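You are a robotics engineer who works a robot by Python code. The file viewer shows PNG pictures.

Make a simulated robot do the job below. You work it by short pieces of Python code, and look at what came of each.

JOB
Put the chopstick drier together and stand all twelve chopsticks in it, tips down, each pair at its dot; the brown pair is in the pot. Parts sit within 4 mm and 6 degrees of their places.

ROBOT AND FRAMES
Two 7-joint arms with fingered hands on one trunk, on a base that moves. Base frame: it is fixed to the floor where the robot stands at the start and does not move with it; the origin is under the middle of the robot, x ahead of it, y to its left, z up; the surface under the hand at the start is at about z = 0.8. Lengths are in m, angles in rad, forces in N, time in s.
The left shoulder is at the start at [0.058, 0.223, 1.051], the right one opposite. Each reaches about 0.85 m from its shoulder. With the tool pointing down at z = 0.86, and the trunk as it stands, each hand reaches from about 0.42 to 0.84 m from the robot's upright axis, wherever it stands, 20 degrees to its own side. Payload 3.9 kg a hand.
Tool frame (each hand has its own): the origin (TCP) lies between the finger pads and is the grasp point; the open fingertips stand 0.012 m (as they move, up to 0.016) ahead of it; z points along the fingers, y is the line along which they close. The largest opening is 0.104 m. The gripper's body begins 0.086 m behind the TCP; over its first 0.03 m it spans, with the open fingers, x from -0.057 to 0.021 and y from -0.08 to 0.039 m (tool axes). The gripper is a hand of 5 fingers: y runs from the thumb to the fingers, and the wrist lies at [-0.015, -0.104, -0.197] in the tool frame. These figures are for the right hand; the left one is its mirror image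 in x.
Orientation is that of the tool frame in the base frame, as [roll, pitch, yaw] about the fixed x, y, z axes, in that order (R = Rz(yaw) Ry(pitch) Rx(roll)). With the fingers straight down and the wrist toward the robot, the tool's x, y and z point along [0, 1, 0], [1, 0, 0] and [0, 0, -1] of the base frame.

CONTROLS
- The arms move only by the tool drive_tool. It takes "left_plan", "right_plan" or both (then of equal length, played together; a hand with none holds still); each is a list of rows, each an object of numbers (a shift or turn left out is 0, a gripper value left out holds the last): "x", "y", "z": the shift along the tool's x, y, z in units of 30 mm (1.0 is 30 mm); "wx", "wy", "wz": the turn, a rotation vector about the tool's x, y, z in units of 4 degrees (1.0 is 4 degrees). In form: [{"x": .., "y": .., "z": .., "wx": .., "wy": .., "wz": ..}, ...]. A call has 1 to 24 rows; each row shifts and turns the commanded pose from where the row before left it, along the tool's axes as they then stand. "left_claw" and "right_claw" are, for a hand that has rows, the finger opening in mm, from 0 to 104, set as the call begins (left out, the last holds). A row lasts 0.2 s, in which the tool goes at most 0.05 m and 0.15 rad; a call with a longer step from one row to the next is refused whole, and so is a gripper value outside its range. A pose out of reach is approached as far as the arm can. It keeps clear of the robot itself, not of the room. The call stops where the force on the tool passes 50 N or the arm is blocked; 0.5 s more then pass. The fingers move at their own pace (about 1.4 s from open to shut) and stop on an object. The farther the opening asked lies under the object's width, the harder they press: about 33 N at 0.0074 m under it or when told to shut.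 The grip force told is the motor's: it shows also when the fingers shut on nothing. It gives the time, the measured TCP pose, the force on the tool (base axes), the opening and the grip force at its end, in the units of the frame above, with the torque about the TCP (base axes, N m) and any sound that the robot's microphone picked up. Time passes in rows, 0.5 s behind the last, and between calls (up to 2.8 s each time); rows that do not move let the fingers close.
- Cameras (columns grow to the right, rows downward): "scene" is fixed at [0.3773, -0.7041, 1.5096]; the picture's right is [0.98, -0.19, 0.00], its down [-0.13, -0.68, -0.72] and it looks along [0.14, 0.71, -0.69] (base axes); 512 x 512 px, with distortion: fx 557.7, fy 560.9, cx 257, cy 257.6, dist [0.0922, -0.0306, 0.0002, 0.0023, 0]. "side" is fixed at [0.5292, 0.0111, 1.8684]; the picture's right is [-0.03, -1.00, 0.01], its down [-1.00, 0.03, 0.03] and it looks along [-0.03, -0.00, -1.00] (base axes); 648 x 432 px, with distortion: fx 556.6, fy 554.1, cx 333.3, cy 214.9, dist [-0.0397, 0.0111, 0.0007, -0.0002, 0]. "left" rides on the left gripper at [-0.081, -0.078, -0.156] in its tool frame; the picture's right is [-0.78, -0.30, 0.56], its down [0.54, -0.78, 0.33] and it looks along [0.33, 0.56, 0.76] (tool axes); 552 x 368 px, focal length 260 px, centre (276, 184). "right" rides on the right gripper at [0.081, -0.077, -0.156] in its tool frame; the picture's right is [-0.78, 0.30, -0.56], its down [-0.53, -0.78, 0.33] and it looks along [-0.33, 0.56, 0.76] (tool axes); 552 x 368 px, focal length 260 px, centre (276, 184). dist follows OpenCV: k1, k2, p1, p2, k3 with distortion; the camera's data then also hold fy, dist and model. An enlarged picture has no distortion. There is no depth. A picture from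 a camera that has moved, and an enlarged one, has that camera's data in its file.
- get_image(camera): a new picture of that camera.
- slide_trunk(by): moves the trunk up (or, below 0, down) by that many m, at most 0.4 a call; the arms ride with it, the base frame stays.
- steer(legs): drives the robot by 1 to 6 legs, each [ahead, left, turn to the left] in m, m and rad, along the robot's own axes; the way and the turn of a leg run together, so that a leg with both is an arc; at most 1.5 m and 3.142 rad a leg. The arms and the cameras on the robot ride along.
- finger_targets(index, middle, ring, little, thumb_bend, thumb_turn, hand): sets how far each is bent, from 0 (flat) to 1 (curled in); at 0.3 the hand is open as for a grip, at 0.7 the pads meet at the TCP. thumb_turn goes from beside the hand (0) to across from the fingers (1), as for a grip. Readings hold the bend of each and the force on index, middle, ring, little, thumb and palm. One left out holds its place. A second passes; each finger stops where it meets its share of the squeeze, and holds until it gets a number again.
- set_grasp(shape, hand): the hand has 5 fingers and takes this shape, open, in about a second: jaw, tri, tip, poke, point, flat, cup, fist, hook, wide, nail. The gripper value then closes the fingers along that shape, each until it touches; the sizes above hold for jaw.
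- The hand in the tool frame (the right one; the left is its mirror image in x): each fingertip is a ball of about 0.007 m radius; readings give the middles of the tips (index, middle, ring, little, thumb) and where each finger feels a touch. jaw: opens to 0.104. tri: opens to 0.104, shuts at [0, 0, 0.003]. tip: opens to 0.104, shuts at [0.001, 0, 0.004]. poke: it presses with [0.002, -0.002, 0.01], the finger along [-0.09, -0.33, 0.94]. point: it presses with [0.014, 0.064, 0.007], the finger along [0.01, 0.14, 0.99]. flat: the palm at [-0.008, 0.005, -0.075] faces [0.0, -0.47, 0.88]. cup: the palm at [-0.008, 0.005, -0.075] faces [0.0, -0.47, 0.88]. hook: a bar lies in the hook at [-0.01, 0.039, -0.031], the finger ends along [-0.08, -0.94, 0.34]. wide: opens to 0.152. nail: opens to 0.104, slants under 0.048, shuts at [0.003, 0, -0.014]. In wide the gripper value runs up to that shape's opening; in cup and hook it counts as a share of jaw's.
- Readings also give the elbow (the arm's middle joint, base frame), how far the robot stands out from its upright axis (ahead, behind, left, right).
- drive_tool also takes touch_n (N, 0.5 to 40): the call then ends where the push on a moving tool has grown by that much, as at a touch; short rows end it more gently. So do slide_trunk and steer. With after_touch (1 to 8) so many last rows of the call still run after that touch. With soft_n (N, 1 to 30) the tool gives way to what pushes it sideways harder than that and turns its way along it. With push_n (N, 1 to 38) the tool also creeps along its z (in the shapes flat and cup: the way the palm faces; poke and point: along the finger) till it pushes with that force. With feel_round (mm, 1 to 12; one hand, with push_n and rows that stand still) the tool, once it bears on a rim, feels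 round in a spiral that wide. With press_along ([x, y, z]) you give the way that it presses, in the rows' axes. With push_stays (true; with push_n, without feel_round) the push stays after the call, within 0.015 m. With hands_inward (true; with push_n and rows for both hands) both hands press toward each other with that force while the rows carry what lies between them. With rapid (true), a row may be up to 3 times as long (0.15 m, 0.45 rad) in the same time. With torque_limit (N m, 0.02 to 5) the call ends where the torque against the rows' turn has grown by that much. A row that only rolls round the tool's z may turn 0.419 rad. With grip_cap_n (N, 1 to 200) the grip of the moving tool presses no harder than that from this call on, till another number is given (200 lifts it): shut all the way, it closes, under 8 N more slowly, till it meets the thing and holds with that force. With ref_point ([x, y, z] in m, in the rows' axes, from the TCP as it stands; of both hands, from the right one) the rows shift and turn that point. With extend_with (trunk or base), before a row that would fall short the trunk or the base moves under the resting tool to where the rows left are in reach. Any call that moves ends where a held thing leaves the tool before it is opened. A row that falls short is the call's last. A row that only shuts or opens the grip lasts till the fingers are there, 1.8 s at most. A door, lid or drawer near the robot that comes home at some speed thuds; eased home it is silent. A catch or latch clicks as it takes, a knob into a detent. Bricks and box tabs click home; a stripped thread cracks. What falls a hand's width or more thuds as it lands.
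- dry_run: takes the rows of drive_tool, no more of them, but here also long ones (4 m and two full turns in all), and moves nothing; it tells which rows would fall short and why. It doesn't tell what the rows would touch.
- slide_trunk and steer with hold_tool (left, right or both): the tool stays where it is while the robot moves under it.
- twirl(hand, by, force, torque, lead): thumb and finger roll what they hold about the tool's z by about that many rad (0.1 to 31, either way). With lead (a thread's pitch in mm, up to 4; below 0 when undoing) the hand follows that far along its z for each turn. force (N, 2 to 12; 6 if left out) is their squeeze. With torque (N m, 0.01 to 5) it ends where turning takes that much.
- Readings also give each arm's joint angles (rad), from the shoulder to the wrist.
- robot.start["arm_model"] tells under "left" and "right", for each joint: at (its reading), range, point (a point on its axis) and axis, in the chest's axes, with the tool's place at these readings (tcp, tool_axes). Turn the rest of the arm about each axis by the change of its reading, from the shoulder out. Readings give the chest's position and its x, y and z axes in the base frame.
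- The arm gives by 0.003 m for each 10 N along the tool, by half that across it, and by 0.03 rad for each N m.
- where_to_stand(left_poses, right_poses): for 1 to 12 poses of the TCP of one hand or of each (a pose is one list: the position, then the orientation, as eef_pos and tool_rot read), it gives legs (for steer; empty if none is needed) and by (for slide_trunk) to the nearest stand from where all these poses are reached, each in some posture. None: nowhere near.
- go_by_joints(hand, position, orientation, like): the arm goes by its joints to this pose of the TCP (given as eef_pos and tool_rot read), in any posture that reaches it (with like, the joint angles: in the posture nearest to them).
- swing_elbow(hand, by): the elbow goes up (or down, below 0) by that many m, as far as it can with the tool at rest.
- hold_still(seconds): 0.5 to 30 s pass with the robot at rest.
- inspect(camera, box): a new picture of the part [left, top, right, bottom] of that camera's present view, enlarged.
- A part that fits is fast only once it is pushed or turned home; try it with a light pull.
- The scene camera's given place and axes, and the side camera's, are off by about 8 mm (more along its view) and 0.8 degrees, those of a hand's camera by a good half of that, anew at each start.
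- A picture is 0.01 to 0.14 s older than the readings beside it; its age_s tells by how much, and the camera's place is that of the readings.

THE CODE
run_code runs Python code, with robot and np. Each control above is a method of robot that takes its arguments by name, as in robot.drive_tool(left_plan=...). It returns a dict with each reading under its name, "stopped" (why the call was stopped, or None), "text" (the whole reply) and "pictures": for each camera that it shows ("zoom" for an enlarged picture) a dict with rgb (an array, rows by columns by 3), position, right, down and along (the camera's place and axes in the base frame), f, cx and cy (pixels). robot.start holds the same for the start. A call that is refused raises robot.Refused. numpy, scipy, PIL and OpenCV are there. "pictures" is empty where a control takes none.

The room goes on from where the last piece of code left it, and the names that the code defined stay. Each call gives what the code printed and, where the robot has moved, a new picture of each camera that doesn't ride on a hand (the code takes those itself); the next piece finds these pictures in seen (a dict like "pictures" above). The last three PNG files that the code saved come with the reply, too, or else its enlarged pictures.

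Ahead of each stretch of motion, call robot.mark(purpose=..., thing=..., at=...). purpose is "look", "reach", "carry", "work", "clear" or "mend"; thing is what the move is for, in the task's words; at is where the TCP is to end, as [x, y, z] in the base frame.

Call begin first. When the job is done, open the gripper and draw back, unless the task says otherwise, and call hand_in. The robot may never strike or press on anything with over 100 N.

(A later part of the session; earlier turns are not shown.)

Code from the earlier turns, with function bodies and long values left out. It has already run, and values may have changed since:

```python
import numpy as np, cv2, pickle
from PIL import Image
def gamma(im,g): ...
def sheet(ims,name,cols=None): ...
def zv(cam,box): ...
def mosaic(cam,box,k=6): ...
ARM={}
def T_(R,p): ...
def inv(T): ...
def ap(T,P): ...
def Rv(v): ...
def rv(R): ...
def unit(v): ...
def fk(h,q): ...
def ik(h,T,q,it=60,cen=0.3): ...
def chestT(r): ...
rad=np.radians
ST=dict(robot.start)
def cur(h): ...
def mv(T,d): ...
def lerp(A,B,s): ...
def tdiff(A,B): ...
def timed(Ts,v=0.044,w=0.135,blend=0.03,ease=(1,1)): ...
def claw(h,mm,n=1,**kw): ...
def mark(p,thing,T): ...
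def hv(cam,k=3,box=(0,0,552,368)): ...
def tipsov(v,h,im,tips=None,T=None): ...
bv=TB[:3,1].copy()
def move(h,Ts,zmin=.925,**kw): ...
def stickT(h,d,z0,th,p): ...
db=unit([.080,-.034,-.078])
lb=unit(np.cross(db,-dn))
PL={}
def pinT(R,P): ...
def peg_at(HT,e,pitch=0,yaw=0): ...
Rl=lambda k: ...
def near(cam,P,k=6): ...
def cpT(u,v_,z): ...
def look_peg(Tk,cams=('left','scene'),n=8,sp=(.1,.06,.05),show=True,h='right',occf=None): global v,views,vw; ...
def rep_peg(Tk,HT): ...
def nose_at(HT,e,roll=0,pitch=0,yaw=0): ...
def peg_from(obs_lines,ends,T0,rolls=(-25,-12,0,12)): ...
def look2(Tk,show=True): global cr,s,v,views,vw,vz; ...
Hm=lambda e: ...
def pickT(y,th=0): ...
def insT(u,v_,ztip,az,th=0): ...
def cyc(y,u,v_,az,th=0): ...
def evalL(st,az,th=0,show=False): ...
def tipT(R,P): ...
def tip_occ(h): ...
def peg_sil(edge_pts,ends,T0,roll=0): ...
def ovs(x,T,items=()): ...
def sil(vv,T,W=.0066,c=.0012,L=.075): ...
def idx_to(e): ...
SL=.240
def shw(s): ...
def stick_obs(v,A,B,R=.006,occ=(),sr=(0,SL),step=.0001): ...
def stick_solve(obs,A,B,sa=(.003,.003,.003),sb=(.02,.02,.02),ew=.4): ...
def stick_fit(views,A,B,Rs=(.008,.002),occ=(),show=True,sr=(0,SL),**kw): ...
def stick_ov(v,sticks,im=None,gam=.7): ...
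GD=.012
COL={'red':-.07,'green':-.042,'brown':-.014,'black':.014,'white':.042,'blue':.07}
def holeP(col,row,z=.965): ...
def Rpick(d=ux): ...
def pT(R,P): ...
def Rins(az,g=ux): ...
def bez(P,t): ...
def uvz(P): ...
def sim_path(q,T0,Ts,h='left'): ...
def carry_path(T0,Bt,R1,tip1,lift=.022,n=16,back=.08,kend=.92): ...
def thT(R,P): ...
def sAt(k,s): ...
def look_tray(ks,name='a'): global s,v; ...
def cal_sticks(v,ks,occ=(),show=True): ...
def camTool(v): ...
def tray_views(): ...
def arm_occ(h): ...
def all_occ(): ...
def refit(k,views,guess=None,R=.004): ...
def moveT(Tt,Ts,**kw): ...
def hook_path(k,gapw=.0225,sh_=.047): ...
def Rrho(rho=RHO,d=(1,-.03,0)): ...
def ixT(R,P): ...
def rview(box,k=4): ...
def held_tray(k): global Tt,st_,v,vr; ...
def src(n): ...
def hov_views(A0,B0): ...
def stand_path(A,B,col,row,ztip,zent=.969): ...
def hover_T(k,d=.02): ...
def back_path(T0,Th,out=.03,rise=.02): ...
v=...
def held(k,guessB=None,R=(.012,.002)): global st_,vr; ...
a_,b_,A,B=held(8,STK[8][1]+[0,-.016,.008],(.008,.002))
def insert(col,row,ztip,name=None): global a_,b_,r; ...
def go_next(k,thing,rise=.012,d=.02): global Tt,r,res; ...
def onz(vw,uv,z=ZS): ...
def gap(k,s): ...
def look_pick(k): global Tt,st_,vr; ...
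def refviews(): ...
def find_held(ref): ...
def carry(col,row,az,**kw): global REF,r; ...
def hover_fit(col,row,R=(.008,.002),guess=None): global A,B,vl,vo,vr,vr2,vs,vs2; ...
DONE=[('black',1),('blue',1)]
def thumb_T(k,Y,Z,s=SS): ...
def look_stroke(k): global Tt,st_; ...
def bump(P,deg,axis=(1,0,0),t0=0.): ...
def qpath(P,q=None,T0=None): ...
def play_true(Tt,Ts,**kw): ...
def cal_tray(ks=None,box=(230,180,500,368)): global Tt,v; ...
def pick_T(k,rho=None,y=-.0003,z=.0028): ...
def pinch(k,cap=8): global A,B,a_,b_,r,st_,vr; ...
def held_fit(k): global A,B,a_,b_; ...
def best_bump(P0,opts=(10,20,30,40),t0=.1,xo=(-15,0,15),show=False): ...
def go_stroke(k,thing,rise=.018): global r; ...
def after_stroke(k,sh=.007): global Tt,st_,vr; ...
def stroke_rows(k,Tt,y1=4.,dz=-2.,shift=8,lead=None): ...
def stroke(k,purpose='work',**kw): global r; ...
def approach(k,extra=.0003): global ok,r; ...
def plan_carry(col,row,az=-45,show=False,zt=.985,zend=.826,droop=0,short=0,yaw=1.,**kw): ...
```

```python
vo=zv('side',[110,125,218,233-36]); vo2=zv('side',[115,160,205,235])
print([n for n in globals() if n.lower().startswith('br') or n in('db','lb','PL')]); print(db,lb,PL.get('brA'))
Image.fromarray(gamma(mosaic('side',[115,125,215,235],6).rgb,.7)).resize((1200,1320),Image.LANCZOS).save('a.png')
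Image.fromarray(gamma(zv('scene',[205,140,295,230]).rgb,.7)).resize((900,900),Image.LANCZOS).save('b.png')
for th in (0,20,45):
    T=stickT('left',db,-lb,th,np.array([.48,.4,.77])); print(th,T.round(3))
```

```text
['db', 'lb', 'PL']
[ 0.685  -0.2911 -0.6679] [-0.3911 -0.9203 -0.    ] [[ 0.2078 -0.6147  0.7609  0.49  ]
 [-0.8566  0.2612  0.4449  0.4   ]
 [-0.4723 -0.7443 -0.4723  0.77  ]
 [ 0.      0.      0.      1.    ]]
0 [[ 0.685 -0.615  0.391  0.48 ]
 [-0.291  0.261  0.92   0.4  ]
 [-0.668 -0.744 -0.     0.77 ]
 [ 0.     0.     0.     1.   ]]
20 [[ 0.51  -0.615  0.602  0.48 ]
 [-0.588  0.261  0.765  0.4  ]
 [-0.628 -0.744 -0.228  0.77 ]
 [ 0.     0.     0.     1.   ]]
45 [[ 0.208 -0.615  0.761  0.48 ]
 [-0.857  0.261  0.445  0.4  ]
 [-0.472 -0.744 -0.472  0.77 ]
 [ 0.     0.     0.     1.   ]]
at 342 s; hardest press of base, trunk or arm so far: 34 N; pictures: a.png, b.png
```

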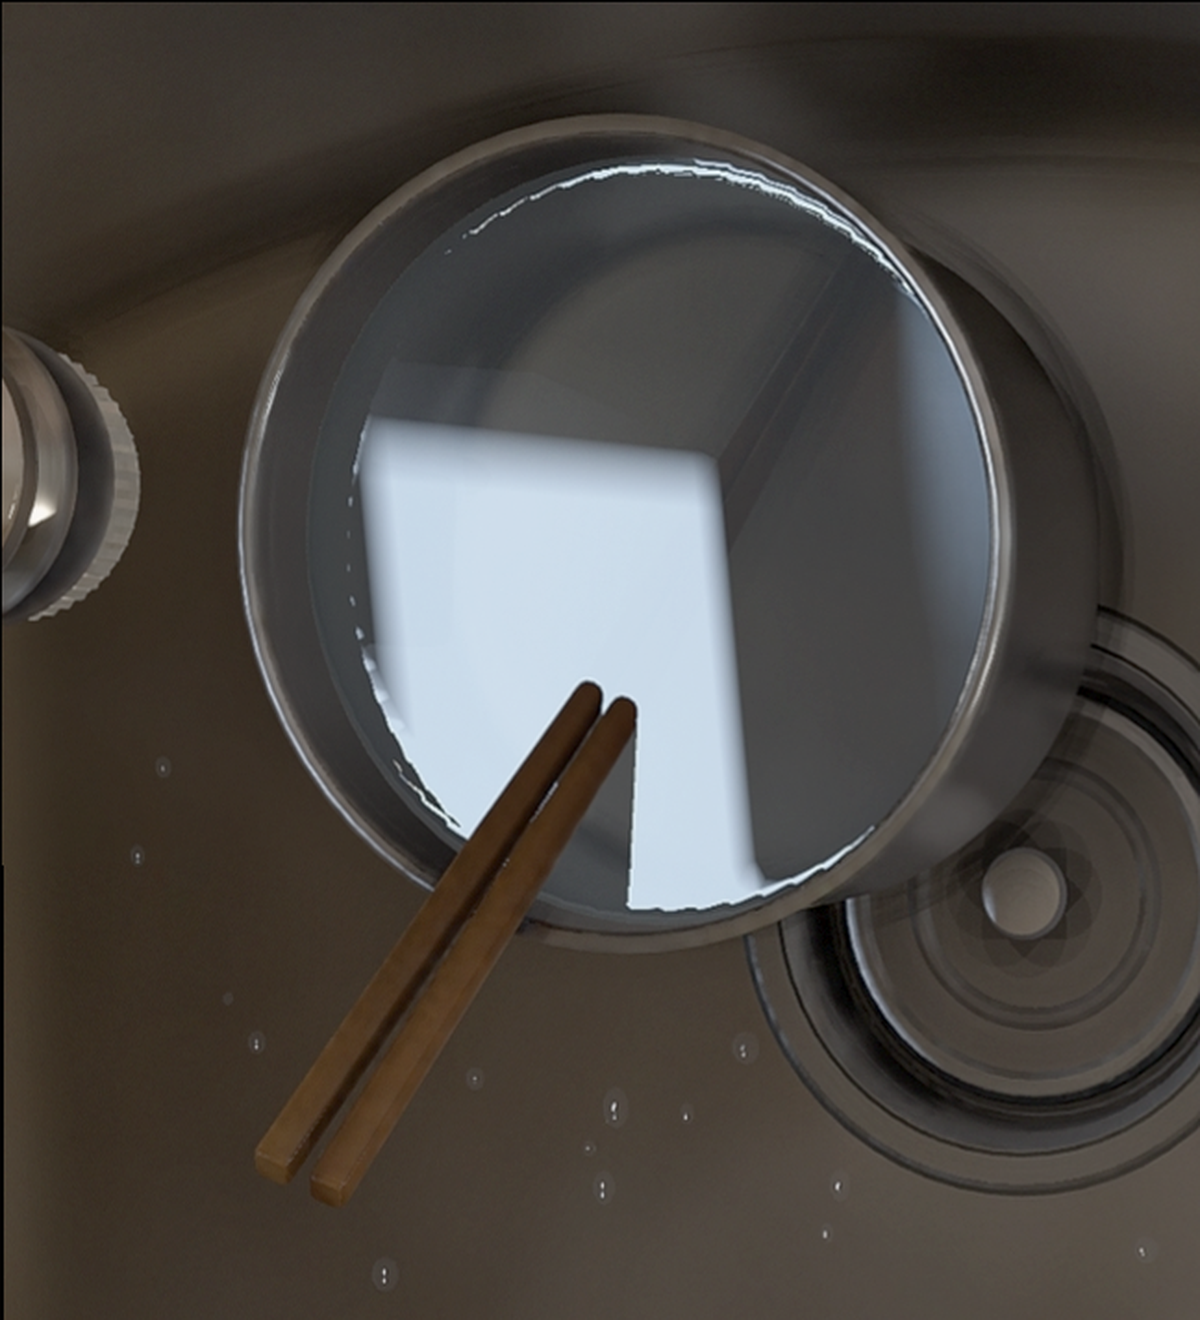

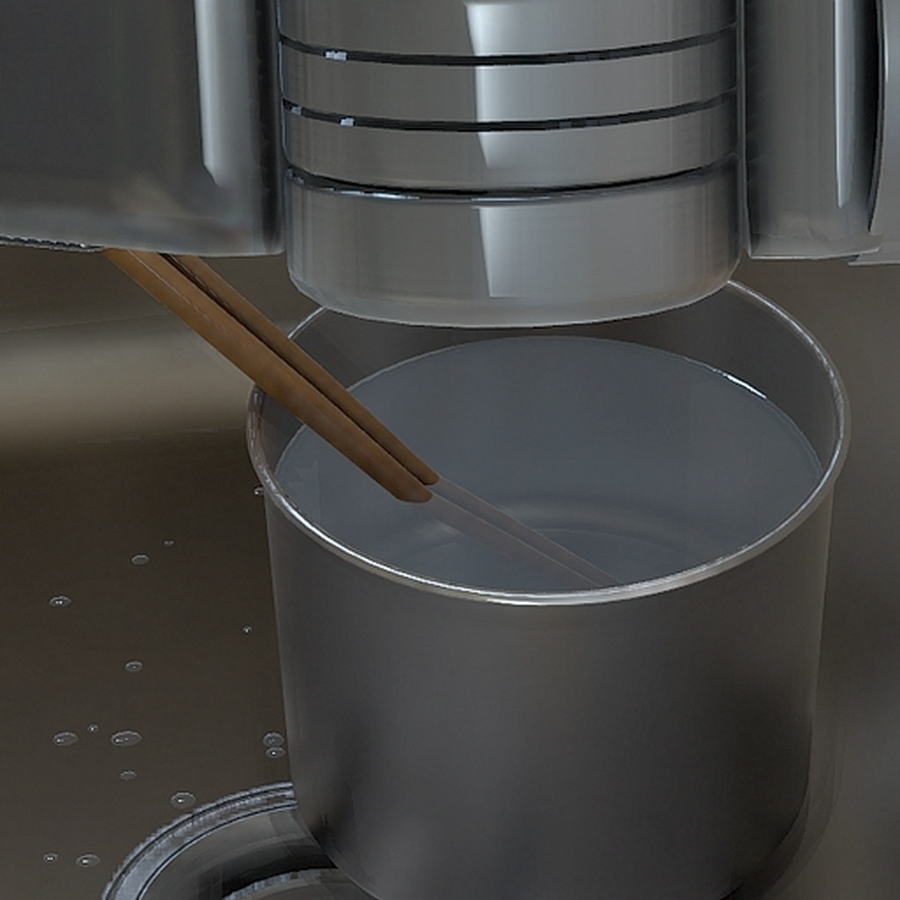

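```python
vo=mosaic('side',[115,125,215,235],6); vsb=zv('scene',[205,140,295,230])
BR=[]
for top in ([.479,.396,.775],[.483,.405,.777]):
    A0=np.array(top); BR.append(stick_fit([vo,vsb],A0,A0+SL*db,Rs=(.002,.001),sr=(0,.11),occ=arm_occ('left'),sa=(.003,)*3,sb=(.006,)*3))
sheet([stick_ov(vo,BR),stick_ov(vsb,BR)],'a')
for A0,B0 in BR: print(unit(B0-A0))
print('apart',(BR[1][0]-BR[0][0]).round(4),(BR[1][1]-BR[0][1]).round(4))
def brown_T(i,th,s=GD,y=0.,z=.003,roll=0):
    A0,B0=BR[i]; d=unit(B0-A0); l=unit(np.cross([0,0,1],d)); l=Rv(d*rad(roll))@l; T=stickT('left',d,l,th,A0+s*d); T[:3,3]=A0+s*d-T[:3,:3]@[0,y,z]; return T
print(brown_T(0,0).round(3))
q0=np.array(ST['left_joint angles']); T0=cur('left')
for th in (0,10,20,30,45):
    Tg=brown_T(0,th); Th=mv(Tg,-.03*Tg[:3,2]); Ta=mv(T0,-.03*T0[:3,2]+[0,0,.01]); P=[Ta]
    for t in np.linspace(0,1,15)[1:]:
        p=bez([Ta[:3,3],Ta[:3,3]-.2*T0[:3,2]+[0,0,.02],Th[:3,3]-.08*Th[:3,2]+[0,0,.15],Th[:3,3]],t); P.append(T_(lerp(T0,Th,min(1,t/.9))[:3,:3],p))
    o=qpath(P+[Tg]); print(th,'margin',o[:,7].min(),'elbow',o[:,8].min(),'err',o[:,9].max(),'q5',o[:,5].max().round(2),o[-1,:7].round(2),np.degrees(np.linalg.norm(rv(T0[:3,:3].T@Th[:3,:3]))).round())
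```

```text
stick A [0.4783 0.3975 0.7754] B [0.6443 0.3289 0.6162] [('side', 0.71, 'A', (2, 107))] res [ 0. -0. -0.  0.]
stick A [0.4827 0.4064 0.7774] B [0.6442 0.3322 0.6162] [('side', 0.83, 'A', (2, 107))] res [-0.  0. -0.  0.]
[ 0.6917 -0.2857 -0.6633]
[ 0.6732 -0.3094 -0.6716]
apart [0.0044 0.009  0.002 ] [-0.0001  0.0033  0.    ]
[[ 0.692 -0.613  0.382  0.485]
 [-0.286  0.253  0.924  0.391]
 [-0.663 -0.748 -0.     0.767]
 [ 0.     0.     0.     1.   ]]
0 margin 0.0 elbow 0.841 err 0.0403 q5 -0.74 [ 0.85 -0.32  0.96  1.66 -1.45 -0.98  3.  ] 117.0
10 margin 0.0 elbow 0.847 err 0.0357 q5 -0.74 [ 1.01 -0.37  1.19  1.48 -1.57 -0.8   3.  ] 113.0
20 margin 0.0 elbow 0.851 err 0.037 q5 -0.74 [ 0.97 -0.36  1.15  1.34 -1.51 -0.84  3.  ] 109.0
30 margin 0.0 elbow 0.838 err 0.0126 q5 -0.74 [ 0.7  -0.1   0.57  1.32 -0.95 -1.24  3.  ] 107.0
45 margin 0.0 elbow 0.91 err 0.0118 q5 -0.74 [ 0.57  0.28  0.17  1.41 -0.29 -1.54  3.  ] 104.0
at 342 s; hardest press of base, trunk or arm so far: 34 N; pictures: a.png
```

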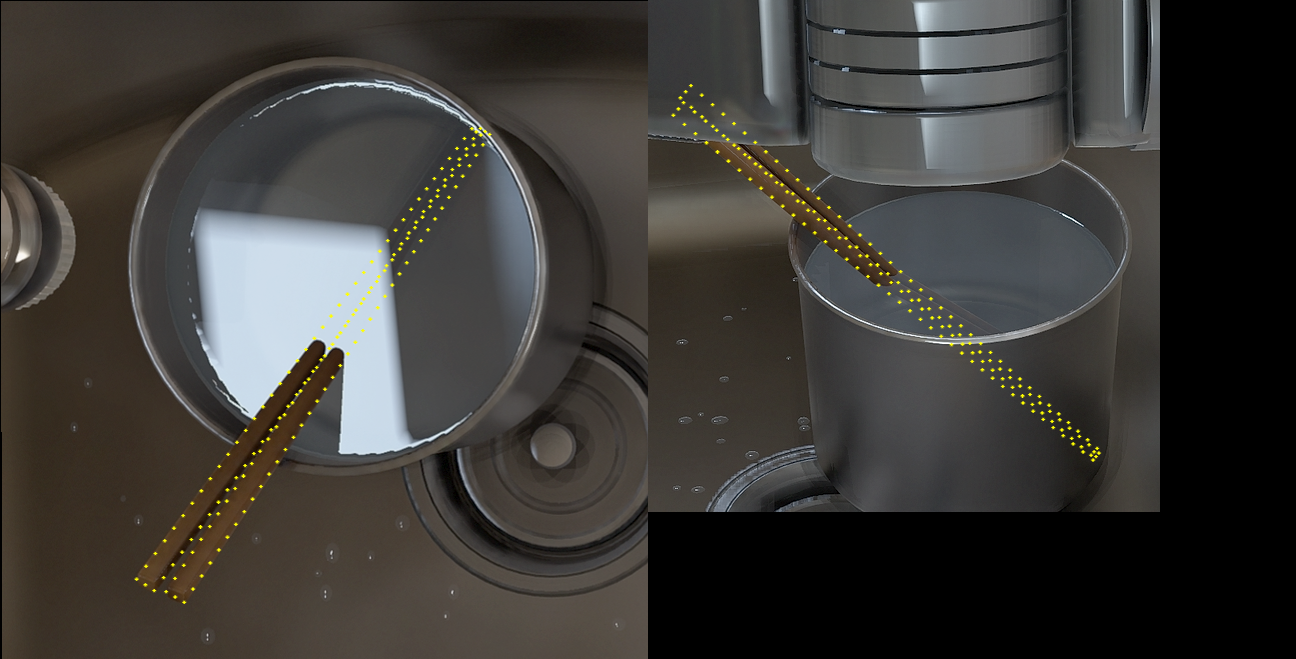

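```python
LIM=ARM['left']['lim']; print(LIM)
rng=np.random.default_rng(0); C=chestT(ST)
def sols(T,n=60,C=C,cen=.05):
    out=[]
    for i in range(n):
        q,e,P=ik('left',inv(C)@T,LIM[:,0]+rng.random(7)*(LIM[:,1]-LIM[:,0]),cen=cen)
        if e<.001:
            m=min((q-LIM[:,0]).min(),(LIM[:,1]-q).min()); Pw=ap(C,P); out.append((m,q,Pw[3],Pw[5]))
    return out
def best_by_family(T,zmin=.92,C=C):
    S=[s for s in sols(T,C=C) if s[2][2]>zmin or s[2][0]<.12]; o={}
    for s in S:
        key=(int(np.sign(s[1][5])),int(np.sign(s[1][6])) if abs(s[1][6])>1.5 else 0,int(np.sign(s[1][4])) if abs(s[1][4])>1.5 else 0)
        if key not in o or s[0]>o[key][0]: o[key]=s
    return o
for th in (0,20,45,60,75):
    T=brown_T(0,th)
    for key,s in best_by_family(T).items(): print('pot',th,key,round(s[0],2),s[1].round(2),'elbow',s[2].round(2),'wrist',s[3].round(2))
```

```text
[[-1.1519  2.9671]
 [-0.4014  2.5656]
 [-2.5656  2.5656]
 [ 0.0349  2.5133]
 [-2.8623  2.8623]
 [-2.0071  2.0071]
 [-3.002   3.002 ]]
pot 0 (-1, -1, -1) 0.2 [ 1.04 -0.2   1.17  0.74 -2.16 -1.07 -2.32] elbow [0.23 0.05 0.93] wrist [0.48 0.18 0.84]
pot 0 (-1, -1, 0) 0.43 [ 1.31  0.46 -1.96  0.74  0.78 -1.57 -1.72] elbow [0.24 0.23 1.  ] wrist [0.48 0.18 0.84]
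pot 0 (-1, -1, 1) 0.13 [ 1.44 -0.1   2.44  0.74  2.65 -0.95 -1.81] elbow [0.27 0.08 1.03] wrist [0.48 0.18 0.84]
pot 0 (1, 0, 0) 0.24 [ 1.38 -0.16  2.19  0.74 -0.19  0.92  1.22] elbow [0.27 0.07 1.01] wrist [0.48 0.18 0.84]
pot 0 (1, 0, -1) 0.45 [ 1.33  0.45 -2.04  0.74 -2.3   1.55  1.44] elbow [0.24 0.23 1.01] wrist [0.48 0.18 0.84]
pot 20 (1, 0, 0) 0.09 [ 1.49 -0.31  2.09  1.18  0.3   0.43  0.6 ] elbow [0.27 0.02 1.05] wrist [0.44 0.2  0.88]
pot 20 (1, 0, -1) 0.53 [ 1.44  0.72 -2.    1.18 -2.34  1.43  1.3 ] elbow [0.21 0.3  1.05] wrist [0.44 0.2  0.88]
pot 20 (-1, -1, 1) 0.04 [ 1.67 -0.14  2.52  1.18  2.53 -0.47 -1.95] elbow [0.28 0.07 1.1 ] wrist [0.44 0.2  0.88]
pot 20 (-1, -1, 0) 0.55 [ 1.41  0.73 -1.94  1.18  0.77 -1.45 -1.86] elbow [0.2  0.31 1.04] wrist [0.44 0.2  0.88]
pot 20 (-1, -1, -1) 0.05 [ 1.39 -0.35  1.91  1.18 -2.51 -0.48 -2.75] elbow [0.26 0.01 1.03] wrist [0.44 0.2  0.88]
pot 45 (1, 0, -1) 0.6 [ 1.53  0.96 -1.97  1.4  -2.23  1.16  0.91] elbow [0.16 0.36 1.08] wrist [0.4  0.26 0.93]
pot 45 (-1, -1, 0) 0.69 [ 1.47  0.98 -1.88  1.4   0.88 -1.19 -2.25] elbow [0.15 0.36 1.07] wrist [0.4  0.26 0.93]
pot 45 (1, 0, 0) 0.18 [ 1.67 -0.22  2.2   1.4   1.45  0.35 -0.99] elbow [0.28 0.05 1.11] wrist [0.4  0.26 0.93]
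pot 45 (1, 0, 1) 0.14 [ 1.6  -0.26  2.09  1.4   1.55  0.43 -1.  ] elbow [0.28 0.03 1.09] wrist [0.4  0.26 0.93]
pot 60 (-1, -1, 0) 0.42 [ 1.61  1.05 -2.03  1.4   1.15 -0.98 -2.58] elbow [0.13 0.38 1.1 ] wrist [0.39 0.31 0.96]
pot 60 (1, 0, 1) 0.3 [ 1.74 -0.1   2.23  1.4   1.6   0.55 -1.41] elbow [0.28 0.09 1.13] wrist [0.39 0.31 0.96]
pot 60 (1, 0, -1) 0.79 [ 1.44  1.08 -1.76  1.4  -2.07  1.06  0.51] elbow [0.12 0.38 1.07] wrist [0.39 0.31 0.96]
pot 60 (-1, 1, 0) 0.16 [ 1.25 -0.24  1.49  1.4  -1.06 -1.07  1.92] elbow [0.25 0.04 0.99] wrist [0.39 0.31 0.96]
pot 60 (-1, 1, -1) 0.31 [ 1.75 -0.09  2.26  1.4  -1.57 -0.53  1.73] elbow [0.28 0.09 1.13] wrist [0.39 0.31 0.96]
pot 75 (-1, 1, 0) 0.39 [ 1.   -0.01  1.04  1.29 -0.64 -1.54  1.94] elbow [0.22 0.12 0.92] wrist [0.39 0.36 0.97]
pot 75 (1, 0, 0) 0.08 [-1.08  2.49  0.01  1.29 -0.57  0.39 -0.35] elbow [0.2 0.3 1.2] wrist [0.39 0.36 0.97]
pot 75 (1, 0, -1) 0.93 [ 1.27  1.13 -1.46  1.29 -1.85  1.07  0.03] elbow [0.1  0.39 1.06] wrist [0.39 0.36 0.97]
pot 75 (-1, 1, 1) 0.07 [-1.08  2.44  0.09  1.29  2.4  -0.42  2.91] elbow [0.2  0.31 1.2 ] wrist [0.39 0.36 0.97]
pot 75 (-1, 1, -1) 0.4 [ 1.71  0.    2.14  1.29 -1.55 -0.85  1.57] elbow [0.28 0.12 1.12] wrist [0.39 0.36 0.97]
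pot 75 (1, -1, 1) 0.38 [ 1.66 -0.03  2.06  1.29  1.67  0.91 -1.57] elbow [0.28 0.11 1.11] wrist [0.39 0.36 0.97]
pot 75 (1, 0, 1) 0.31 [ 1.19 -0.09  1.35  1.29  2.24  1.39 -1.37] elbow [0.25 0.09 0.97] wrist [0.39 0.36 0.97]
at 342 s; hardest press of base, trunk or arm so far: 34 N; pictures: none, as the robot has not moved
```

```python
TH=15
def fkw(q,C=None):
    C=chestT(ST) if C is None else C; p,R,P,W=fk('left',q); return C@T_(R,p),ap(C,P)
def ikw(T,q,cen=.05):
    q,e,P=ik('left',inv(chestT(ST))@T,q,cen=cen); assert e<.001,e; return q
HP=np.array([[0,0,.012],[.058,.04,-.04],[.058,.04,-.09],[-.024,.05,-.04],[0,-.045,-.05],[-.081,-.078,-.156],[-.11,-.1,-.17],[.015,-.104,-.197]])
def show_path(Ts,qs=None,extra=None):
    for i,T in enumerate(Ts):
        H=ap(T,HP); tap=np.min(np.linalg.norm(np.c_[H[:,:2]-[.585,.356],np.minimum(H[:,2]-1.0,0)],axis=1))
        print(i,T[:3,3].round(3),'z',T[:3,2].round(2),'x',T[:3,0].round(2),'low',H[:,2].min().round(3),'tap',tap.round(3),'vmax',uvz(H)[:,1].max().round(3),'' if qs is None else qs[i][:7].round(2),'' if extra is None else ap(T,extra).round(3))
T0=cur('left'); q0=np.array(ST['left_joint angles']); print(np.round((fkw(q0)[0][:3,3]-T0[:3,3])*1000,1))
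Tg=brown_T(0,TH); Th=mv(Tg,-.03*Tg[:3,2]); qh=ikw(Th,np.array([1.41,.73,-1.94,1.18,.77,-1.45,-1.86])); print(qh.round(2))
Ta=mv(T0,-.05*T0[:3,2]+[0,0,.012]); qa=qpath([Ta])[-1,:7]
qs=[qa+(qh-qa)*t for t in np.linspace(0,1,13)]; show_path([fkw(q)[0] for q in qs],qs)
```

```text
[-1.8  0.6  1.8]
[ 1.4   0.69 -1.94  1.23  0.76 -1.58 -1.74]
0 [ 0.689 -0.032  1.088] z [ 0.76 -0.64 -0.06] x [-0.04  0.05 -1.  ] low 1.033 tap 0.302 vmax -0.025 [ 1.26  0.37 -0.99  1.32 -0.11 -0.78  2.62] 
1 [ 0.689 -0.021  1.033] z [ 0.75 -0.55 -0.37] x [-0.12  0.43 -0.89] low 1.007 tap 0.279 vmax -0.031 [ 1.27  0.4  -1.07  1.32 -0.04 -0.85  2.26] 
2 [ 0.683 -0.     0.979] z [ 0.69 -0.36 -0.63] x [-0.2   0.74 -0.64] low 0.972 tap 0.263 vmax -0.048 [ 1.29  0.43 -1.15  1.31  0.03 -0.91  1.9 ] 
3 [0.671 0.03  0.929] z [ 0.58 -0.11 -0.81] x [-0.22  0.93 -0.28] low 0.92 tap 0.254 vmax -0.063 [ 1.3   0.45 -1.23  1.3   0.11 -0.98  1.53] 
4 [0.653 0.068 0.886] z [ 0.45  0.18 -0.88] x [-0.16  0.98  0.12] low 0.876 tap 0.25 vmax -0.077 [ 1.31  0.48 -1.31  1.29  0.18 -1.05  1.17] 
5 [0.631 0.11  0.852] z [ 0.32  0.45 -0.83] x [-0.01  0.88  0.47] low 0.842 tap 0.242 vmax -0.103 [ 1.32  0.5  -1.38  1.29  0.25 -1.11  0.8 ] 
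6 [0.606 0.154 0.827] z [ 0.22  0.68 -0.7 ] x [0.21 0.66 0.72] low 0.818 tap 0.236 vmax -0.141 [ 1.33  0.53 -1.46  1.28  0.32 -1.18  0.44] 
7 [0.581 0.197 0.81 ] z [ 0.18  0.84 -0.5 ] x [0.47 0.38 0.8 ] low 0.795 tap 0.236 vmax -0.167 [ 1.34  0.56 -1.54  1.27  0.4  -1.25  0.08] 
8 [0.557 0.238 0.801] z [ 0.2   0.93 -0.3 ] x [0.71 0.08 0.7 ] low 0.763 tap 0.225 vmax -0.192 [ 1.35  0.58 -1.62  1.26  0.47 -1.31 -0.29] 
9 [0.535 0.275 0.794] z [ 0.27  0.95 -0.14] x [ 0.88 -0.18  0.43] low 0.745 tap 0.214 vmax -0.231 [ 1.36  0.61 -1.7   1.25  0.54 -1.38 -0.65] 
10 [0.513 0.308 0.789] z [ 0.38  0.92 -0.06] x [ 0.92 -0.37  0.07] low 0.74 tap 0.208 vmax -0.283 [ 1.37  0.64 -1.78  1.25  0.61 -1.45 -1.01] 
11 [0.492 0.339 0.782] z [ 0.48  0.87 -0.07] x [ 0.82 -0.48 -0.32] low 0.729 tap 0.211 vmax -0.341 [ 1.39  0.66 -1.86  1.24  0.68 -1.52 -1.38] 
12 [0.468 0.367 0.773] z [ 0.55  0.82 -0.17] x [ 0.57 -0.52 -0.64] low 0.713 tap 0.222 vmax -0.359 [ 1.4   0.69 -1.94  1.23  0.76 -1.58 -1.74]
at 342 s; hardest press of base, trunk or arm so far: 34 N; pictures: none, as the robot has not moved
```

```python
def qcurve(qa,qb,pts,n=20,kend=.94):
    o=[]
    for t in np.linspace(0,1,n+1)[1:]:
        R=fkw(qa+(qb-qa)*min(1,t/kend))[0][:3,:3]; o.append(T_(R,bez(pts,t)))
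    return o
def to_pot(i,d=.03):
    T0=cur('left'); Tg=brown_T(i,TH); Th=mv(Tg,-d*Tg[:3,2]); qh=ikw(Th,np.array([1.41,.73,-1.94,1.18,.77,-1.45,-1.86]))
    Ta=mv(T0,-.03*T0[:3,2]+[0,0,.01]); qa=qpath([Ta])[-1,:7]
    P=[Ta]+qcurve(qa,qh,[Ta[:3,3],Ta[:3,3]-.25*T0[:3,2]+[0,0,-.02],[.40,.27,.88],Th[:3,3]]); P[-1]=Th; P[-2][:3,:3]=lerp(P[-3],Th,.8)[:3,:3]
    return P
P=to_pot(0); o=qpath(P+[brown_T(0,TH)]); show_path(P,o); print('margin',o[:,7].min(),'elbow',o[:,8].min(),'err',o[:,9].max(),len(timed([cur('left')]+P,blend=.015)))
```

```text
0 [ 0.706 -0.045  1.083] z [ 0.76 -0.64 -0.06] x [-0.04  0.05 -1.  ] low 1.028 tap 0.319 vmax -0.003 [ 1.28  0.31 -0.99  1.22 -0.14 -0.74  2.64] 
1 [ 0.678 -0.021  1.081] z [ 0.76 -0.59 -0.26] x [-0.09  0.3  -0.95] low 1.043 tap 0.28 vmax -0.04 [ 1.34  0.45 -1.09  1.4   0.01 -0.88  2.4 ] 
2 [0.651 0.003 1.076] z [ 0.74 -0.5  -0.44] x [-0.14  0.53 -0.84] low 1.058 tap 0.251 vmax -0.076 [ 1.41  0.56 -1.18  1.54  0.13 -1.    2.18] 
3 [0.626 0.026 1.069] z [ 0.7  -0.38 -0.6 ] x [-0.19  0.72 -0.67] low 1.062 tap 0.231 vmax -0.111 [ 1.48  0.64 -1.26  1.65  0.24 -1.1   1.96] 
4 [0.602 0.05  1.059] z [ 0.64 -0.22 -0.73] x [-0.21  0.87 -0.45] low 1.05 tap 0.219 vmax -0.144 [ 1.56  0.71 -1.34  1.73  0.34 -1.18  1.74] 
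5 [0.579 0.073 1.048] z [ 0.57 -0.05 -0.82] x [-0.21  0.95 -0.21] low 1.038 tap 0.214 vmax -0.161 [ 1.63  0.76 -1.41  1.79  0.42 -1.25  1.52] 
6 [0.558 0.096 1.034] z [ 0.49  0.13 -0.86] x [-0.18  0.98  0.05] low 1.024 tap 0.204 vmax -0.179 [ 1.69  0.79 -1.48  1.84  0.49 -1.32  1.3 ] 
7 [0.538 0.119 1.019] z [ 0.4   0.31 -0.86] x [-0.11  0.95  0.29] low 1.009 tap 0.198 vmax -0.196 [ 1.73  0.81 -1.55  1.87  0.55 -1.37  1.08] 
8 [0.52  0.141 1.003] z [ 0.32  0.48 -0.81] x [-0.    0.86  0.51] low 0.993 tap 0.195 vmax -0.214 [ 1.77  0.82 -1.63  1.89  0.59 -1.42  0.87] 
9 [0.504 0.163 0.985] z [ 0.26  0.63 -0.73] x [0.13 0.73 0.67] low 0.976 tap 0.192 vmax -0.235 [ 1.8   0.83 -1.71  1.9   0.63 -1.46  0.66] 
10 [0.49  0.185 0.967] z [ 0.21  0.76 -0.62] x [0.29 0.56 0.78] low 0.959 tap 0.189 vmax -0.258 [ 1.82  0.83 -1.79  1.9   0.66 -1.49  0.46] 
11 [0.478 0.206 0.947] z [ 0.19  0.85 -0.49] x [0.46 0.37 0.81] low 0.931 tap 0.185 vmax -0.263 [ 1.83  0.82 -1.87  1.9   0.69 -1.51  0.26] 
12 [0.468 0.226 0.927] z [ 0.19  0.91 -0.36] x [0.62 0.18 0.76] low 0.897 tap 0.183 vmax -0.27 [ 1.83  0.81 -1.95  1.88  0.72 -1.53  0.05] 
13 [0.459 0.246 0.907] z [ 0.22  0.95 -0.24] x [ 0.76 -0.01  0.65] low 0.865 tap 0.185 vmax -0.281 [ 1.83  0.79 -2.04  1.84  0.75 -1.53 -0.15] 
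14 [0.454 0.266 0.886] z [ 0.26  0.95 -0.14] x [ 0.87 -0.17  0.47] low 0.837 tap 0.19 vmax -0.297 [ 1.82  0.77 -2.11  1.8   0.78 -1.53 -0.36] 
15 [0.45  0.284 0.866] z [ 0.33  0.94 -0.08] x [ 0.92 -0.3   0.25] low 0.815 tap 0.198 vmax -0.318 [ 1.8   0.74 -2.19  1.74  0.82 -1.52 -0.58] 
16 [0.449 0.302 0.846] z [ 0.4   0.91 -0.05] x [ 0.92 -0.4  -0.  ] low 0.798 tap 0.207 vmax -0.342 [ 1.78  0.7  -2.26  1.66  0.87 -1.51 -0.81] 
17 [0.45  0.32  0.826] z [ 0.47  0.88 -0.06] x [ 0.85 -0.47 -0.25] low 0.775 tap 0.212 vmax -0.368 [ 1.75  0.67 -2.32  1.57  0.94 -1.49 -1.05] 
18 [0.453 0.336 0.808] z [ 0.52  0.85 -0.11] x [ 0.71 -0.5  -0.49] low 0.749 tap 0.213 vmax -0.366 [ 1.72  0.62 -2.37  1.46  1.01 -1.48 -1.32] 
19 [0.46  0.352 0.79 ] z [ 0.54  0.82 -0.16] x [ 0.6  -0.51 -0.61] low 0.73 tap 0.217 vmax -0.361 [ 1.67  0.59 -2.39  1.35  1.05 -1.45 -1.51] 
20 [0.468 0.367 0.773] z [ 0.55  0.82 -0.17] x [ 0.57 -0.52 -0.64] low 0.713 tap 0.222 vmax -0.359 [ 1.62  0.57 -2.4   1.24  1.06 -1.4  -1.59] 
margin 0.17 elbow 1.009 err 0.0006 41
at 342 s; hardest press of base, trunk or arm so far: 34 N; pictures: none, as the robot has not moved
```

```python
from scipy.interpolate import PchipInterpolator, CubicSpline
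def Rst(psi,e,rho,g):
    "tool axes with the in-hand direction g along heading psi, slope e, rolled by rho"
    psi,e=rad(psi),rad(e); d=np.array([np.cos(e)*np.cos(psi),np.cos(e)*np.sin(psi),np.sin(e)]); n=np.array([-np.sin(e)*np.cos(psi),-np.sin(e)*np.sin(psi),np.cos(e)])
    z=Rv(d*rad(rho))@(-n); W=np.c_[d,np.cross(z,d),z]; g=unit(g); zz=unit(np.array([0,0,1.])-g*g[2]); H=np.c_[g,np.cross(zz,g),zz]; return W@H.T
def angs(R,g):
    g=unit(g); d=R@g; psi=np.degrees(np.arctan2(d[1],d[0])); e=np.degrees(np.arcsin(d[2])); M=R@Rst(psi,e,0,g).T; return psi,e,np.degrees(rv(M)@d)
def brown_carry(T0,bt,col,row,az=-40,zt=.988,short=.004,K=None,n=24,bt1=None):
    g=unit(bt-[0,0,.003]); a0=angs(T0[:3,:3],g); d0=T0[:3,:3]@g; p0=T0[:3,3]; K=K or {}
    psi1=K.get('psi1',40); a1=(psi1,-90,psi1+180-(az+360)); R1=Rst(*a1,g); tip1=holeP(col,row,zt)-short*bv; p1=tip1-R1@bt
    ts=[0,.10,.22,.45,.70,.88,1]
    an=[a0,(a0[0],a0[1]+2,a0[2]),(a0[0],-28,a0[2]-6),K.get('a3',(-10,-14,35)),K.get('a4',(22,-35,-35)),(psi1,-77,a1[2]+12),a1]
    ps=[p0,p0-.035*d0+[0,-.004,.016],p0+[-.05,-.01,.115],K.get('p3',[.43,.21,.99]),K.get('p4',[.51,.0,1.11]),None,p1]
    R5=Rst(*an[5],g); ps[5]=tip1-.05*bv-R5@bt
    fa=PchipInterpolator(ts,np.array(an,float)); fp=PchipInterpolator(ts,np.array(ps,float))
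    return [T_(Rst(*fa(t),g),fp(t)) for t in np.linspace(0,1,n+1)[1:]]
Tg=brown_T(0,TH); bt=np.array([0,0,.003])+.228*np.array([np.cos(rad(TH)),0,np.sin(rad(TH))]); print(np.round(angs(Tg[:3,:3],bt-[0,0,.003]),1),(ap(Tg,bt)-BR[0][1]).round(4))
Pc=brown_carry(Tg,bt,'brown',1); Tend=mv(Pc[-1],[0,0,-.145])
qA=qpath(P+[Tg])[-1,:7]; qB=ikw(Tg,np.array([1.41,.73,-1.94,1.18,.77,-1.45,-1.86]))
for q in (qA,qB):
    o=qpath(Pc+[Tend],q,Tg); print('margin',o[:,7].min(),'elbow',o[:,8].min(),'err',o[:,9].max(),'q5',o[:,5].max().round(2),o[:,5].min().round(2),o[-1,:7].round(2))
o=qpath(Pc+[Tend],qA,Tg)
for T,q in zip(Pc+[Tend],o):
    tp=ap(T,bt); print(T[:3,3].round(3),'tip',tp.round(3),uvz(tp)[0,:2].round(3),'pot r',np.hypot(*(tp[:2]-[.589,.355])).round(3),q[:8].round(2))
print(len(timed([Tg]+Pc,blend=.02)))
```

```text
[-22.4 -41.6  90. ] [-0.  0.  0.]
margin 0.0 elbow 1.08 err 0.1088 q5 0.52 -1.58 [ 1.68  0.22 -2.33  0.59  2.52  0.25  1.17]
margin 0.16 elbow 1.017 err 0.0021 q5 -0.43 -1.85 [ 1.32  0.14 -0.95  1.16 -0.01 -0.94  2.36]
[0.475 0.396 0.782] tip [0.635 0.333 0.631] [-0.373 -0.259] pot r 0.051 [ 1.64  0.61 -2.41  1.21  1.05 -1.36 -1.64  0.16]
[0.465 0.397 0.799] tip [0.627 0.333 0.652] [-0.37  -0.265] pot r 0.044 [ 1.7   0.66 -2.42  1.32  1.03 -1.38 -1.61  0.15]
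[0.454 0.397 0.821] tip [0.622 0.331 0.68 ] [-0.365 -0.269] pot r 0.041 [ 1.78  0.72 -2.42  1.43  1.01 -1.41 -1.58  0.14]
[0.443 0.392 0.849] tip [0.62  0.322 0.722] [-0.356 -0.266] pot r 0.046 [ 1.87  0.79 -2.41  1.55  1.01 -1.44 -1.53  0.14]
[0.436 0.384 0.876] tip [0.622 0.31  0.765] [-0.347 -0.259] pot r 0.055 [ 1.95  0.86 -2.38  1.65  1.03 -1.46 -1.51  0.15]
[0.434 0.371 0.899] tip [0.626 0.297 0.799] [-0.337 -0.249] pot r 0.069 [ 2.01  0.89 -2.34  1.68  1.1  -1.48 -1.51  0.18]
[0.432 0.347 0.919] tip [0.631 0.275 0.832] [-0.32  -0.234] pot r 0.091 [ 2.06  0.89 -2.26  1.68  1.25 -1.52 -1.5   0.23]
[0.431 0.314 0.938] tip [0.637 0.248 0.862] [-0.299 -0.216] pot r 0.117 [ 2.08  0.87 -2.17  1.64  1.43 -1.55 -1.47  0.31]
[0.431 0.276 0.956] tip [0.642 0.219 0.891] [-0.277 -0.198] pot r 0.146 [ 2.09  0.85 -2.08  1.57  1.62 -1.57 -1.43  0.4 ]
[0.43  0.238 0.975] tip [0.646 0.192 0.915] [-0.255 -0.181] pot r 0.173 [ 2.09  0.83 -1.99  1.5   1.8  -1.58 -1.37  0.43]
[0.43  0.203 0.994] tip [0.649 0.169 0.936] [-0.236 -0.168] pot r 0.195 [ 2.09  0.81 -1.92  1.42  1.95 -1.58 -1.31  0.42]
[0.435 0.169 1.013] tip [0.654 0.15  0.951] [-0.222 -0.154] pot r 0.215 [ 2.07  0.78 -1.86  1.32  2.11 -1.58 -1.24  0.42]
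[0.445 0.133 1.033] tip [0.663 0.134 0.961] [-0.211 -0.139] pot r 0.233 [ 2.04  0.75 -1.8   1.21  2.26 -1.55 -1.14  0.42]
[0.46  0.096 1.052] tip [0.671 0.118 0.967] [-0.202 -0.124] pot r 0.251 [ 2.    0.73 -1.75  1.14  2.4  -1.47 -1.01  0.45]
[0.477 0.06  1.072] tip [0.678 0.102 0.97 ] [-0.191 -0.111] pot r 0.268 [ 1.96  0.74 -1.7   1.14  2.51 -1.31 -0.86  0.35]
[0.496 0.025 1.093] tip [0.682 0.084 0.974] [-0.177 -0.099] pot r 0.286 [ 1.92  0.78 -1.66  1.22  2.59 -1.06 -0.7   0.28]
[ 0.514 -0.006  1.115] tip [0.683 0.064 0.978] [-0.16  -0.088] pot r 0.306 [ 1.9   0.82 -1.65  1.36  2.63 -0.75 -0.54  0.24]
[ 0.534 -0.041  1.142] tip [0.677 0.033 0.979] [-0.13  -0.078] pot r 0.334 [ 1.94  0.82 -1.73  1.52  2.63 -0.33 -0.28  0.23]
[ 0.558 -0.077  1.171] tip [ 0.665 -0.008  0.981] [-0.088 -0.069] pot r 0.371 [ 2.19  0.69 -2.08  1.65  2.81  0.19  0.01  0.05]
[ 0.584 -0.105  1.197] tip [ 0.654 -0.053  0.985] [-0.043 -0.057] pot r 0.413 [ 2.46  0.32 -2.57  1.6   2.86  0.52  0.69  0.  ]
[ 0.61  -0.117  1.21 ] tip [ 0.654 -0.085  0.988] [-0.015 -0.042] pot r 0.445 [ 2.31  0.32 -2.57  1.33  2.86  0.43  0.83  0.  ]
[ 0.637 -0.117  1.214] tip [ 0.664 -0.099  0.987] [-0.007 -0.027] pot r 0.46 [ 2.2   0.3  -2.57  1.14  2.86  0.35  0.93  0.  ]
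[ 0.666 -0.115  1.216] tip [ 0.678 -0.109  0.988] [-0.006 -0.009] pot r 0.472 [ 2.09  0.26 -2.57  0.92  2.86  0.23  1.02  0.  ]
[ 0.696 -0.109  1.217] tip [ 0.698 -0.111  0.988] [-0.014  0.009] pot r 0.478 [ 2.    0.2  -2.57  0.7   2.86  0.11  1.09  0.  ]
[ 0.696 -0.109  1.072] tip [ 0.698 -0.111  0.843] [-0.014  0.009] pot r 0.478 [ 1.68  0.22 -2.33  0.59  2.52  0.25  1.17  0.  ]
38
at 342 s; hardest press of base, trunk or arm so far: 34 N; pictures: none, as the robot has not moved
```

```python
import time
def carry_cost(K,q,T0,bt,col,row,az):
    Pc=brown_carry(T0,bt,col,row,az=az,K=K,n=20); Te=mv(Pc[-1],[0,0,-.145]); o=qpath(Pc+[Te],q,T0)
    tp=np.array([ap(T,bt) for T in Pc]); U=uvz(tp); pen=0
    pen+=np.maximum(0,.985-U[:,2])[(U[:,1]>-.065)&(abs(U[:,0])<.15)].sum()*50
    pen+=np.maximum(0,.88-tp[:,2])[tp[:,1]<.2].sum()*20+np.maximum(0,tp[:,0]-.74).sum()*20
    S=np.concatenate([tp,(tp+np.array([T[:3,3] for T in Pc]))/2]+[ap(T,HP) for T in Pc]); tap=np.linalg.norm(np.c_[S[:,:2]-[.585,.356],np.minimum(S[:,2]-1.0,0)],axis=1).min(); pen+=max(0,.1-tap)*50
    tr=abs(np.diff(np.vstack([q,o[:,:7]]),axis=0)).sum(); m=o[4:,7].min(); rot=sum(tdiff(a,b)[1] for a,b in zip([T0]+Pc,Pc))
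    return pen+.25*tr+.3*rot+8*max(0,.3-m)+5*max(0,o[:,5].max()+.55)+100*max(0,o[:,9].max()-.0015)+20*max(0,.95-o[:,8].min()),(m,o[:,5].max().round(2),round(tr,2),round(rot,2),round(tap,3),o[:,8].min(),o[-1,:7].round(2))
def vecK(x): return dict(a3=tuple(x[:3]),a4=tuple(x[3:6]),p3=x[6:9]/1000,p4=x[9:12]/1000,psi1=x[12])
def opt_carry(x,q,T0,bt,col,row,az,secs=50,sd=1.):
    t0=time.time(); sig=np.array([10,10,15,12,10,15,20,25,20,20,25,20,10.]); best=carry_cost(vecK(x),q,T0,bt,col,row,az); n=0
    while time.time()-t0<secs:
        y=x+sig*sd*rng.normal(size=13)*(rng.random(13)<.5)*rng.choice([.3,1]); y[1]=min(y[1],0); y[4]=np.clip(y[4],-70,0); c=carry_cost(vecK(y),q,T0,bt,col,row,az); n+=1
        if c[0]<best[0]: best,x=c,y
    print(n,best,x.round()); return x
xK=np.array([0,-14,35,40,-35,-20,430,210,990,510,0,1110,55.])
xK=opt_carry(xK,qA,Tg,bt,'brown',1,-40,secs=55)
```

```text
117 (np.float64(5.389801897320351), (np.float64(0.18), np.float64(-0.91), np.float64(12.34), np.float64(4.48), np.float64(0.152), np.float64(1.08), array([ 1.62,  0.25, -1.51,  1.17,  0.23, -0.91,  2.78]))) [  26.    0.   38.   71.  -24.  -17.  392.   37.  988.  505. -122. 1092.   82.]
at 342 s; hardest press of base, trunk or arm so far: 34 N; pictures: none, as the robot has not moved
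```

```python
_cc=carry_cost
def carry_cost(K,q,T0,bt,col,row,az):
    c,info=_cc(K,q,T0,bt,col,row,az); Pc=brown_carry(T0,bt,col,row,az=az,K=K,n=20); H=np.concatenate([ap(T,HP) for T in Pc]); U=uvz(np.array([ap(T,bt) for T in Pc]))
    k=U[:,1]>row*.014-.04
    return c+30*max(0,-.23-H[:,1].min())+40*max(0,abs(U[k,0]-COL[col]).max()-.008),info
xK=opt_carry(xK,qA,Tg,bt,'brown',1,-40,secs=100,sd=.8)
Pc=brown_carry(Tg,bt,'brown',1,K=vecK(xK)); Tend=mv(Pc[-1],[0,0,-.145]); o=qpath(Pc+[Tend],qA,Tg)
for T,q in zip(Pc+[Tend],o):
    tp=ap(T,bt); print(T[:3,3].round(3),'tip',tp.round(3),uvz(tp)[0,:2].round(3),np.hypot(*(tp[:2]-[.589,.355])).round(3),q[:8].round(2))
print(len(timed([Tg]+Pc,blend=.02)))
```

```text
182 (np.float64(5.2325922414069), (np.float64(0.18), np.float64(-0.91), np.float64(11.74), np.float64(4.46), np.float64(0.163), np.float64(1.08), array([ 1.58,  0.25, -1.44,  1.17,  0.2 , -0.91,  2.73]))) [  24.    0.   39.   64.  -25.  -16.  416.   65.  918.  506. -160. 1066.   89.]
[0.475 0.396 0.782] tip [0.635 0.333 0.631] [-0.373 -0.259] 0.051 [ 1.64  0.61 -2.41  1.21  1.05 -1.36 -1.64  0.16]
[0.465 0.397 0.799] tip [0.627 0.333 0.652] [-0.37  -0.265] 0.044 [ 1.7   0.66 -2.42  1.32  1.03 -1.38 -1.61  0.15]
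[0.455 0.397 0.822] tip [0.622 0.331 0.681] [-0.365 -0.269] 0.041 [ 1.78  0.72 -2.42  1.43  1.01 -1.42 -1.58  0.14]
[0.445 0.392 0.853] tip [0.621 0.322 0.725] [-0.357 -0.266] 0.046 [ 1.88  0.79 -2.41  1.55  1.02 -1.45 -1.55  0.14]
[0.437 0.384 0.879] tip [0.622 0.311 0.767] [-0.347 -0.259] 0.055 [ 1.96  0.86 -2.38  1.65  1.04 -1.47 -1.52  0.16]
[0.431 0.365 0.89 ] tip [0.627 0.294 0.795] [-0.335 -0.247] 0.072 [ 1.99  0.88 -2.33  1.69  1.1  -1.48 -1.45  0.18]
[0.426 0.318 0.896] tip [0.637 0.266 0.825] [-0.316 -0.225] 0.101 [ 1.98  0.83 -2.23  1.69  1.24 -1.52 -1.28  0.24]
[0.422 0.251 0.901] tip [0.645 0.235 0.855] [-0.292 -0.203] 0.133 [ 1.96  0.75 -2.11  1.68  1.4  -1.54 -1.02  0.34]
[0.418 0.178 0.905] tip [0.644 0.205 0.883] [-0.265 -0.189] 0.16 [ 1.94  0.67 -2.01  1.67  1.51 -1.51 -0.71  0.45]
[0.416 0.109 0.911] tip [0.634 0.177 0.905] [-0.236 -0.185] 0.183 [ 1.93  0.61 -1.93  1.67  1.56 -1.44 -0.41  0.5 ]
[0.416 0.056 0.92 ] tip [0.622 0.156 0.918] [-0.211 -0.186] 0.202 [ 1.93  0.56 -1.87  1.68  1.58 -1.38 -0.18  0.56]
[0.421 0.007 0.936] tip [0.613 0.132 0.927] [-0.186 -0.182] 0.225 [ 1.93  0.53 -1.81  1.68  1.59 -1.3   0.01  0.63]
[ 0.432 -0.044  0.957] tip [0.607 0.103 0.937] [-0.158 -0.173] 0.253 [ 1.93  0.49 -1.75  1.65  1.58 -1.21  0.2   0.7 ]
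[ 0.448 -0.09   0.984] tip [0.603 0.073 0.946] [-0.13  -0.162] 0.282 [ 1.94  0.45 -1.7   1.63  1.53 -1.11  0.41  0.79]
[ 0.468 -0.129  1.013] tip [0.601 0.048 0.954] [-0.106 -0.152] 0.307 [ 1.94  0.42 -1.66  1.61  1.43 -1.02  0.65  0.82]
[ 0.489 -0.153  1.043] tip [0.598 0.03  0.961] [-0.09  -0.146] 0.325 [ 1.95  0.4  -1.64  1.61  1.3  -0.96  0.92  0.8 ]
[ 0.51  -0.16   1.072] tip [0.595 0.025 0.967] [-0.083 -0.146] 0.331 [ 1.96  0.4  -1.62  1.6   1.15 -0.94  1.17  0.8 ]
[ 0.542 -0.157  1.111] tip [0.596 0.014 0.969] [-0.074 -0.14 ] 0.341 [ 1.95  0.4  -1.57  1.55  1.04 -0.94  1.43  0.8 ]
[ 0.581 -0.152  1.154] tip [ 0.606 -0.014  0.973] [-0.054 -0.118] 0.37 [ 1.92  0.38 -1.5   1.45  0.93 -0.94  1.7   0.78]
[ 0.619 -0.144  1.191] tip [ 0.627 -0.053  0.982] [-0.03  -0.081] 0.41 [ 1.89  0.33 -1.44  1.34  0.79 -0.94  1.97  0.73]
[ 0.649 -0.137  1.211] tip [ 0.652 -0.085  0.988] [-0.015 -0.044] 0.444 [ 1.87  0.28 -1.4   1.23  0.68 -0.94  2.17  0.68]
[ 0.669 -0.129  1.214] tip [ 0.671 -0.101  0.987] [-0.01  -0.019] 0.463 [ 1.84  0.25 -1.38  1.17  0.6  -0.94  2.3   0.65]
[ 0.685 -0.12   1.216] tip [ 0.687 -0.11   0.987] [-0.009 -0.001] 0.476 [ 1.82  0.22 -1.36  1.1   0.54 -0.94  2.4   0.61]
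[ 0.696 -0.109  1.217] tip [ 0.698 -0.111  0.988] [-0.014  0.009] 0.478 [ 1.81  0.2  -1.36  1.05  0.49 -0.96  2.46  0.54]
[ 0.696 -0.109  1.072] tip [ 0.698 -0.111  0.843] [-0.014  0.009] 0.478 [ 1.58  0.25 -1.44  1.17  0.2  -0.91  2.73  0.28]
37
at 342 s; hardest press of base, trunk or arm so far: 34 N; pictures: none, as the robot has not moved
```

```python
DONE.append(('red',1))
P=to_pot(0)
mark('clear','red chopstick',P[0]); claw('left',14)
mark('reach','brown chopstick',P[-1])
r=move('left',P,blend=.015,zmin=.92)
def pot_views():
    global v,vo,vsb
    v=hv('left',5,(190,130,420,330)); vo=mosaic('side',[115,125,235,250],6); vsb=zv('scene',[195,135,285,225])
pot_views()
Image.fromarray(stick_ov(v,BR)).save('a.png'); ft=np.array(ST['left_fingertips'])[[0,4]]
sheet([tipsov(vo,'left',stick_ov(vo,BR),tips=ft,T=cur('left')),tipsov(vsb,'left',stick_ov(vsb,BR),tips=ft,T=cur('left')),rview((150,30,334,153),3).rgb],'b')
```

```text
t=343.2 left p=[0.7292, -0.0643, 1.071] F=[0.6, -0.7, -0.2] M=[-0.02, -0.01, -0.02] open=0.0134 grip=0.0 ff=[0.0, 0.0, 0.0, 0.0, 0.0, 0.0] q=[1.31, 0.21, -1.0, 1.04, -0.2, -0.66, 2.68]
t=352.3 left p=[0.4674, 0.3676, 0.7727] F=[0.1, 0.6, -0.2] M=[-0.01, -0.04, -0.04] open=0.0135 grip=0.0 ff=[0.0, 0.0, 0.0, 0.0, 0.0, 0.0] q=[1.51, 0.65, -2.16, 1.24, 0.9, -1.51, -1.67]
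  rows 41 err mm [-1.1  0.6 -0.4] deg [ 0.12  0.25 -0.19] meas-cmd [-1.1  0.6 -0.4]
  elbow [0.2227, 0.285, 1.0647] pred dq [-0.11  0.08  0.24 -0.   -0.17 -0.1  -0.08]
at 352 s; hardest press of base, trunk or arm so far: 34 N; pictures: scene, side, a.png
```

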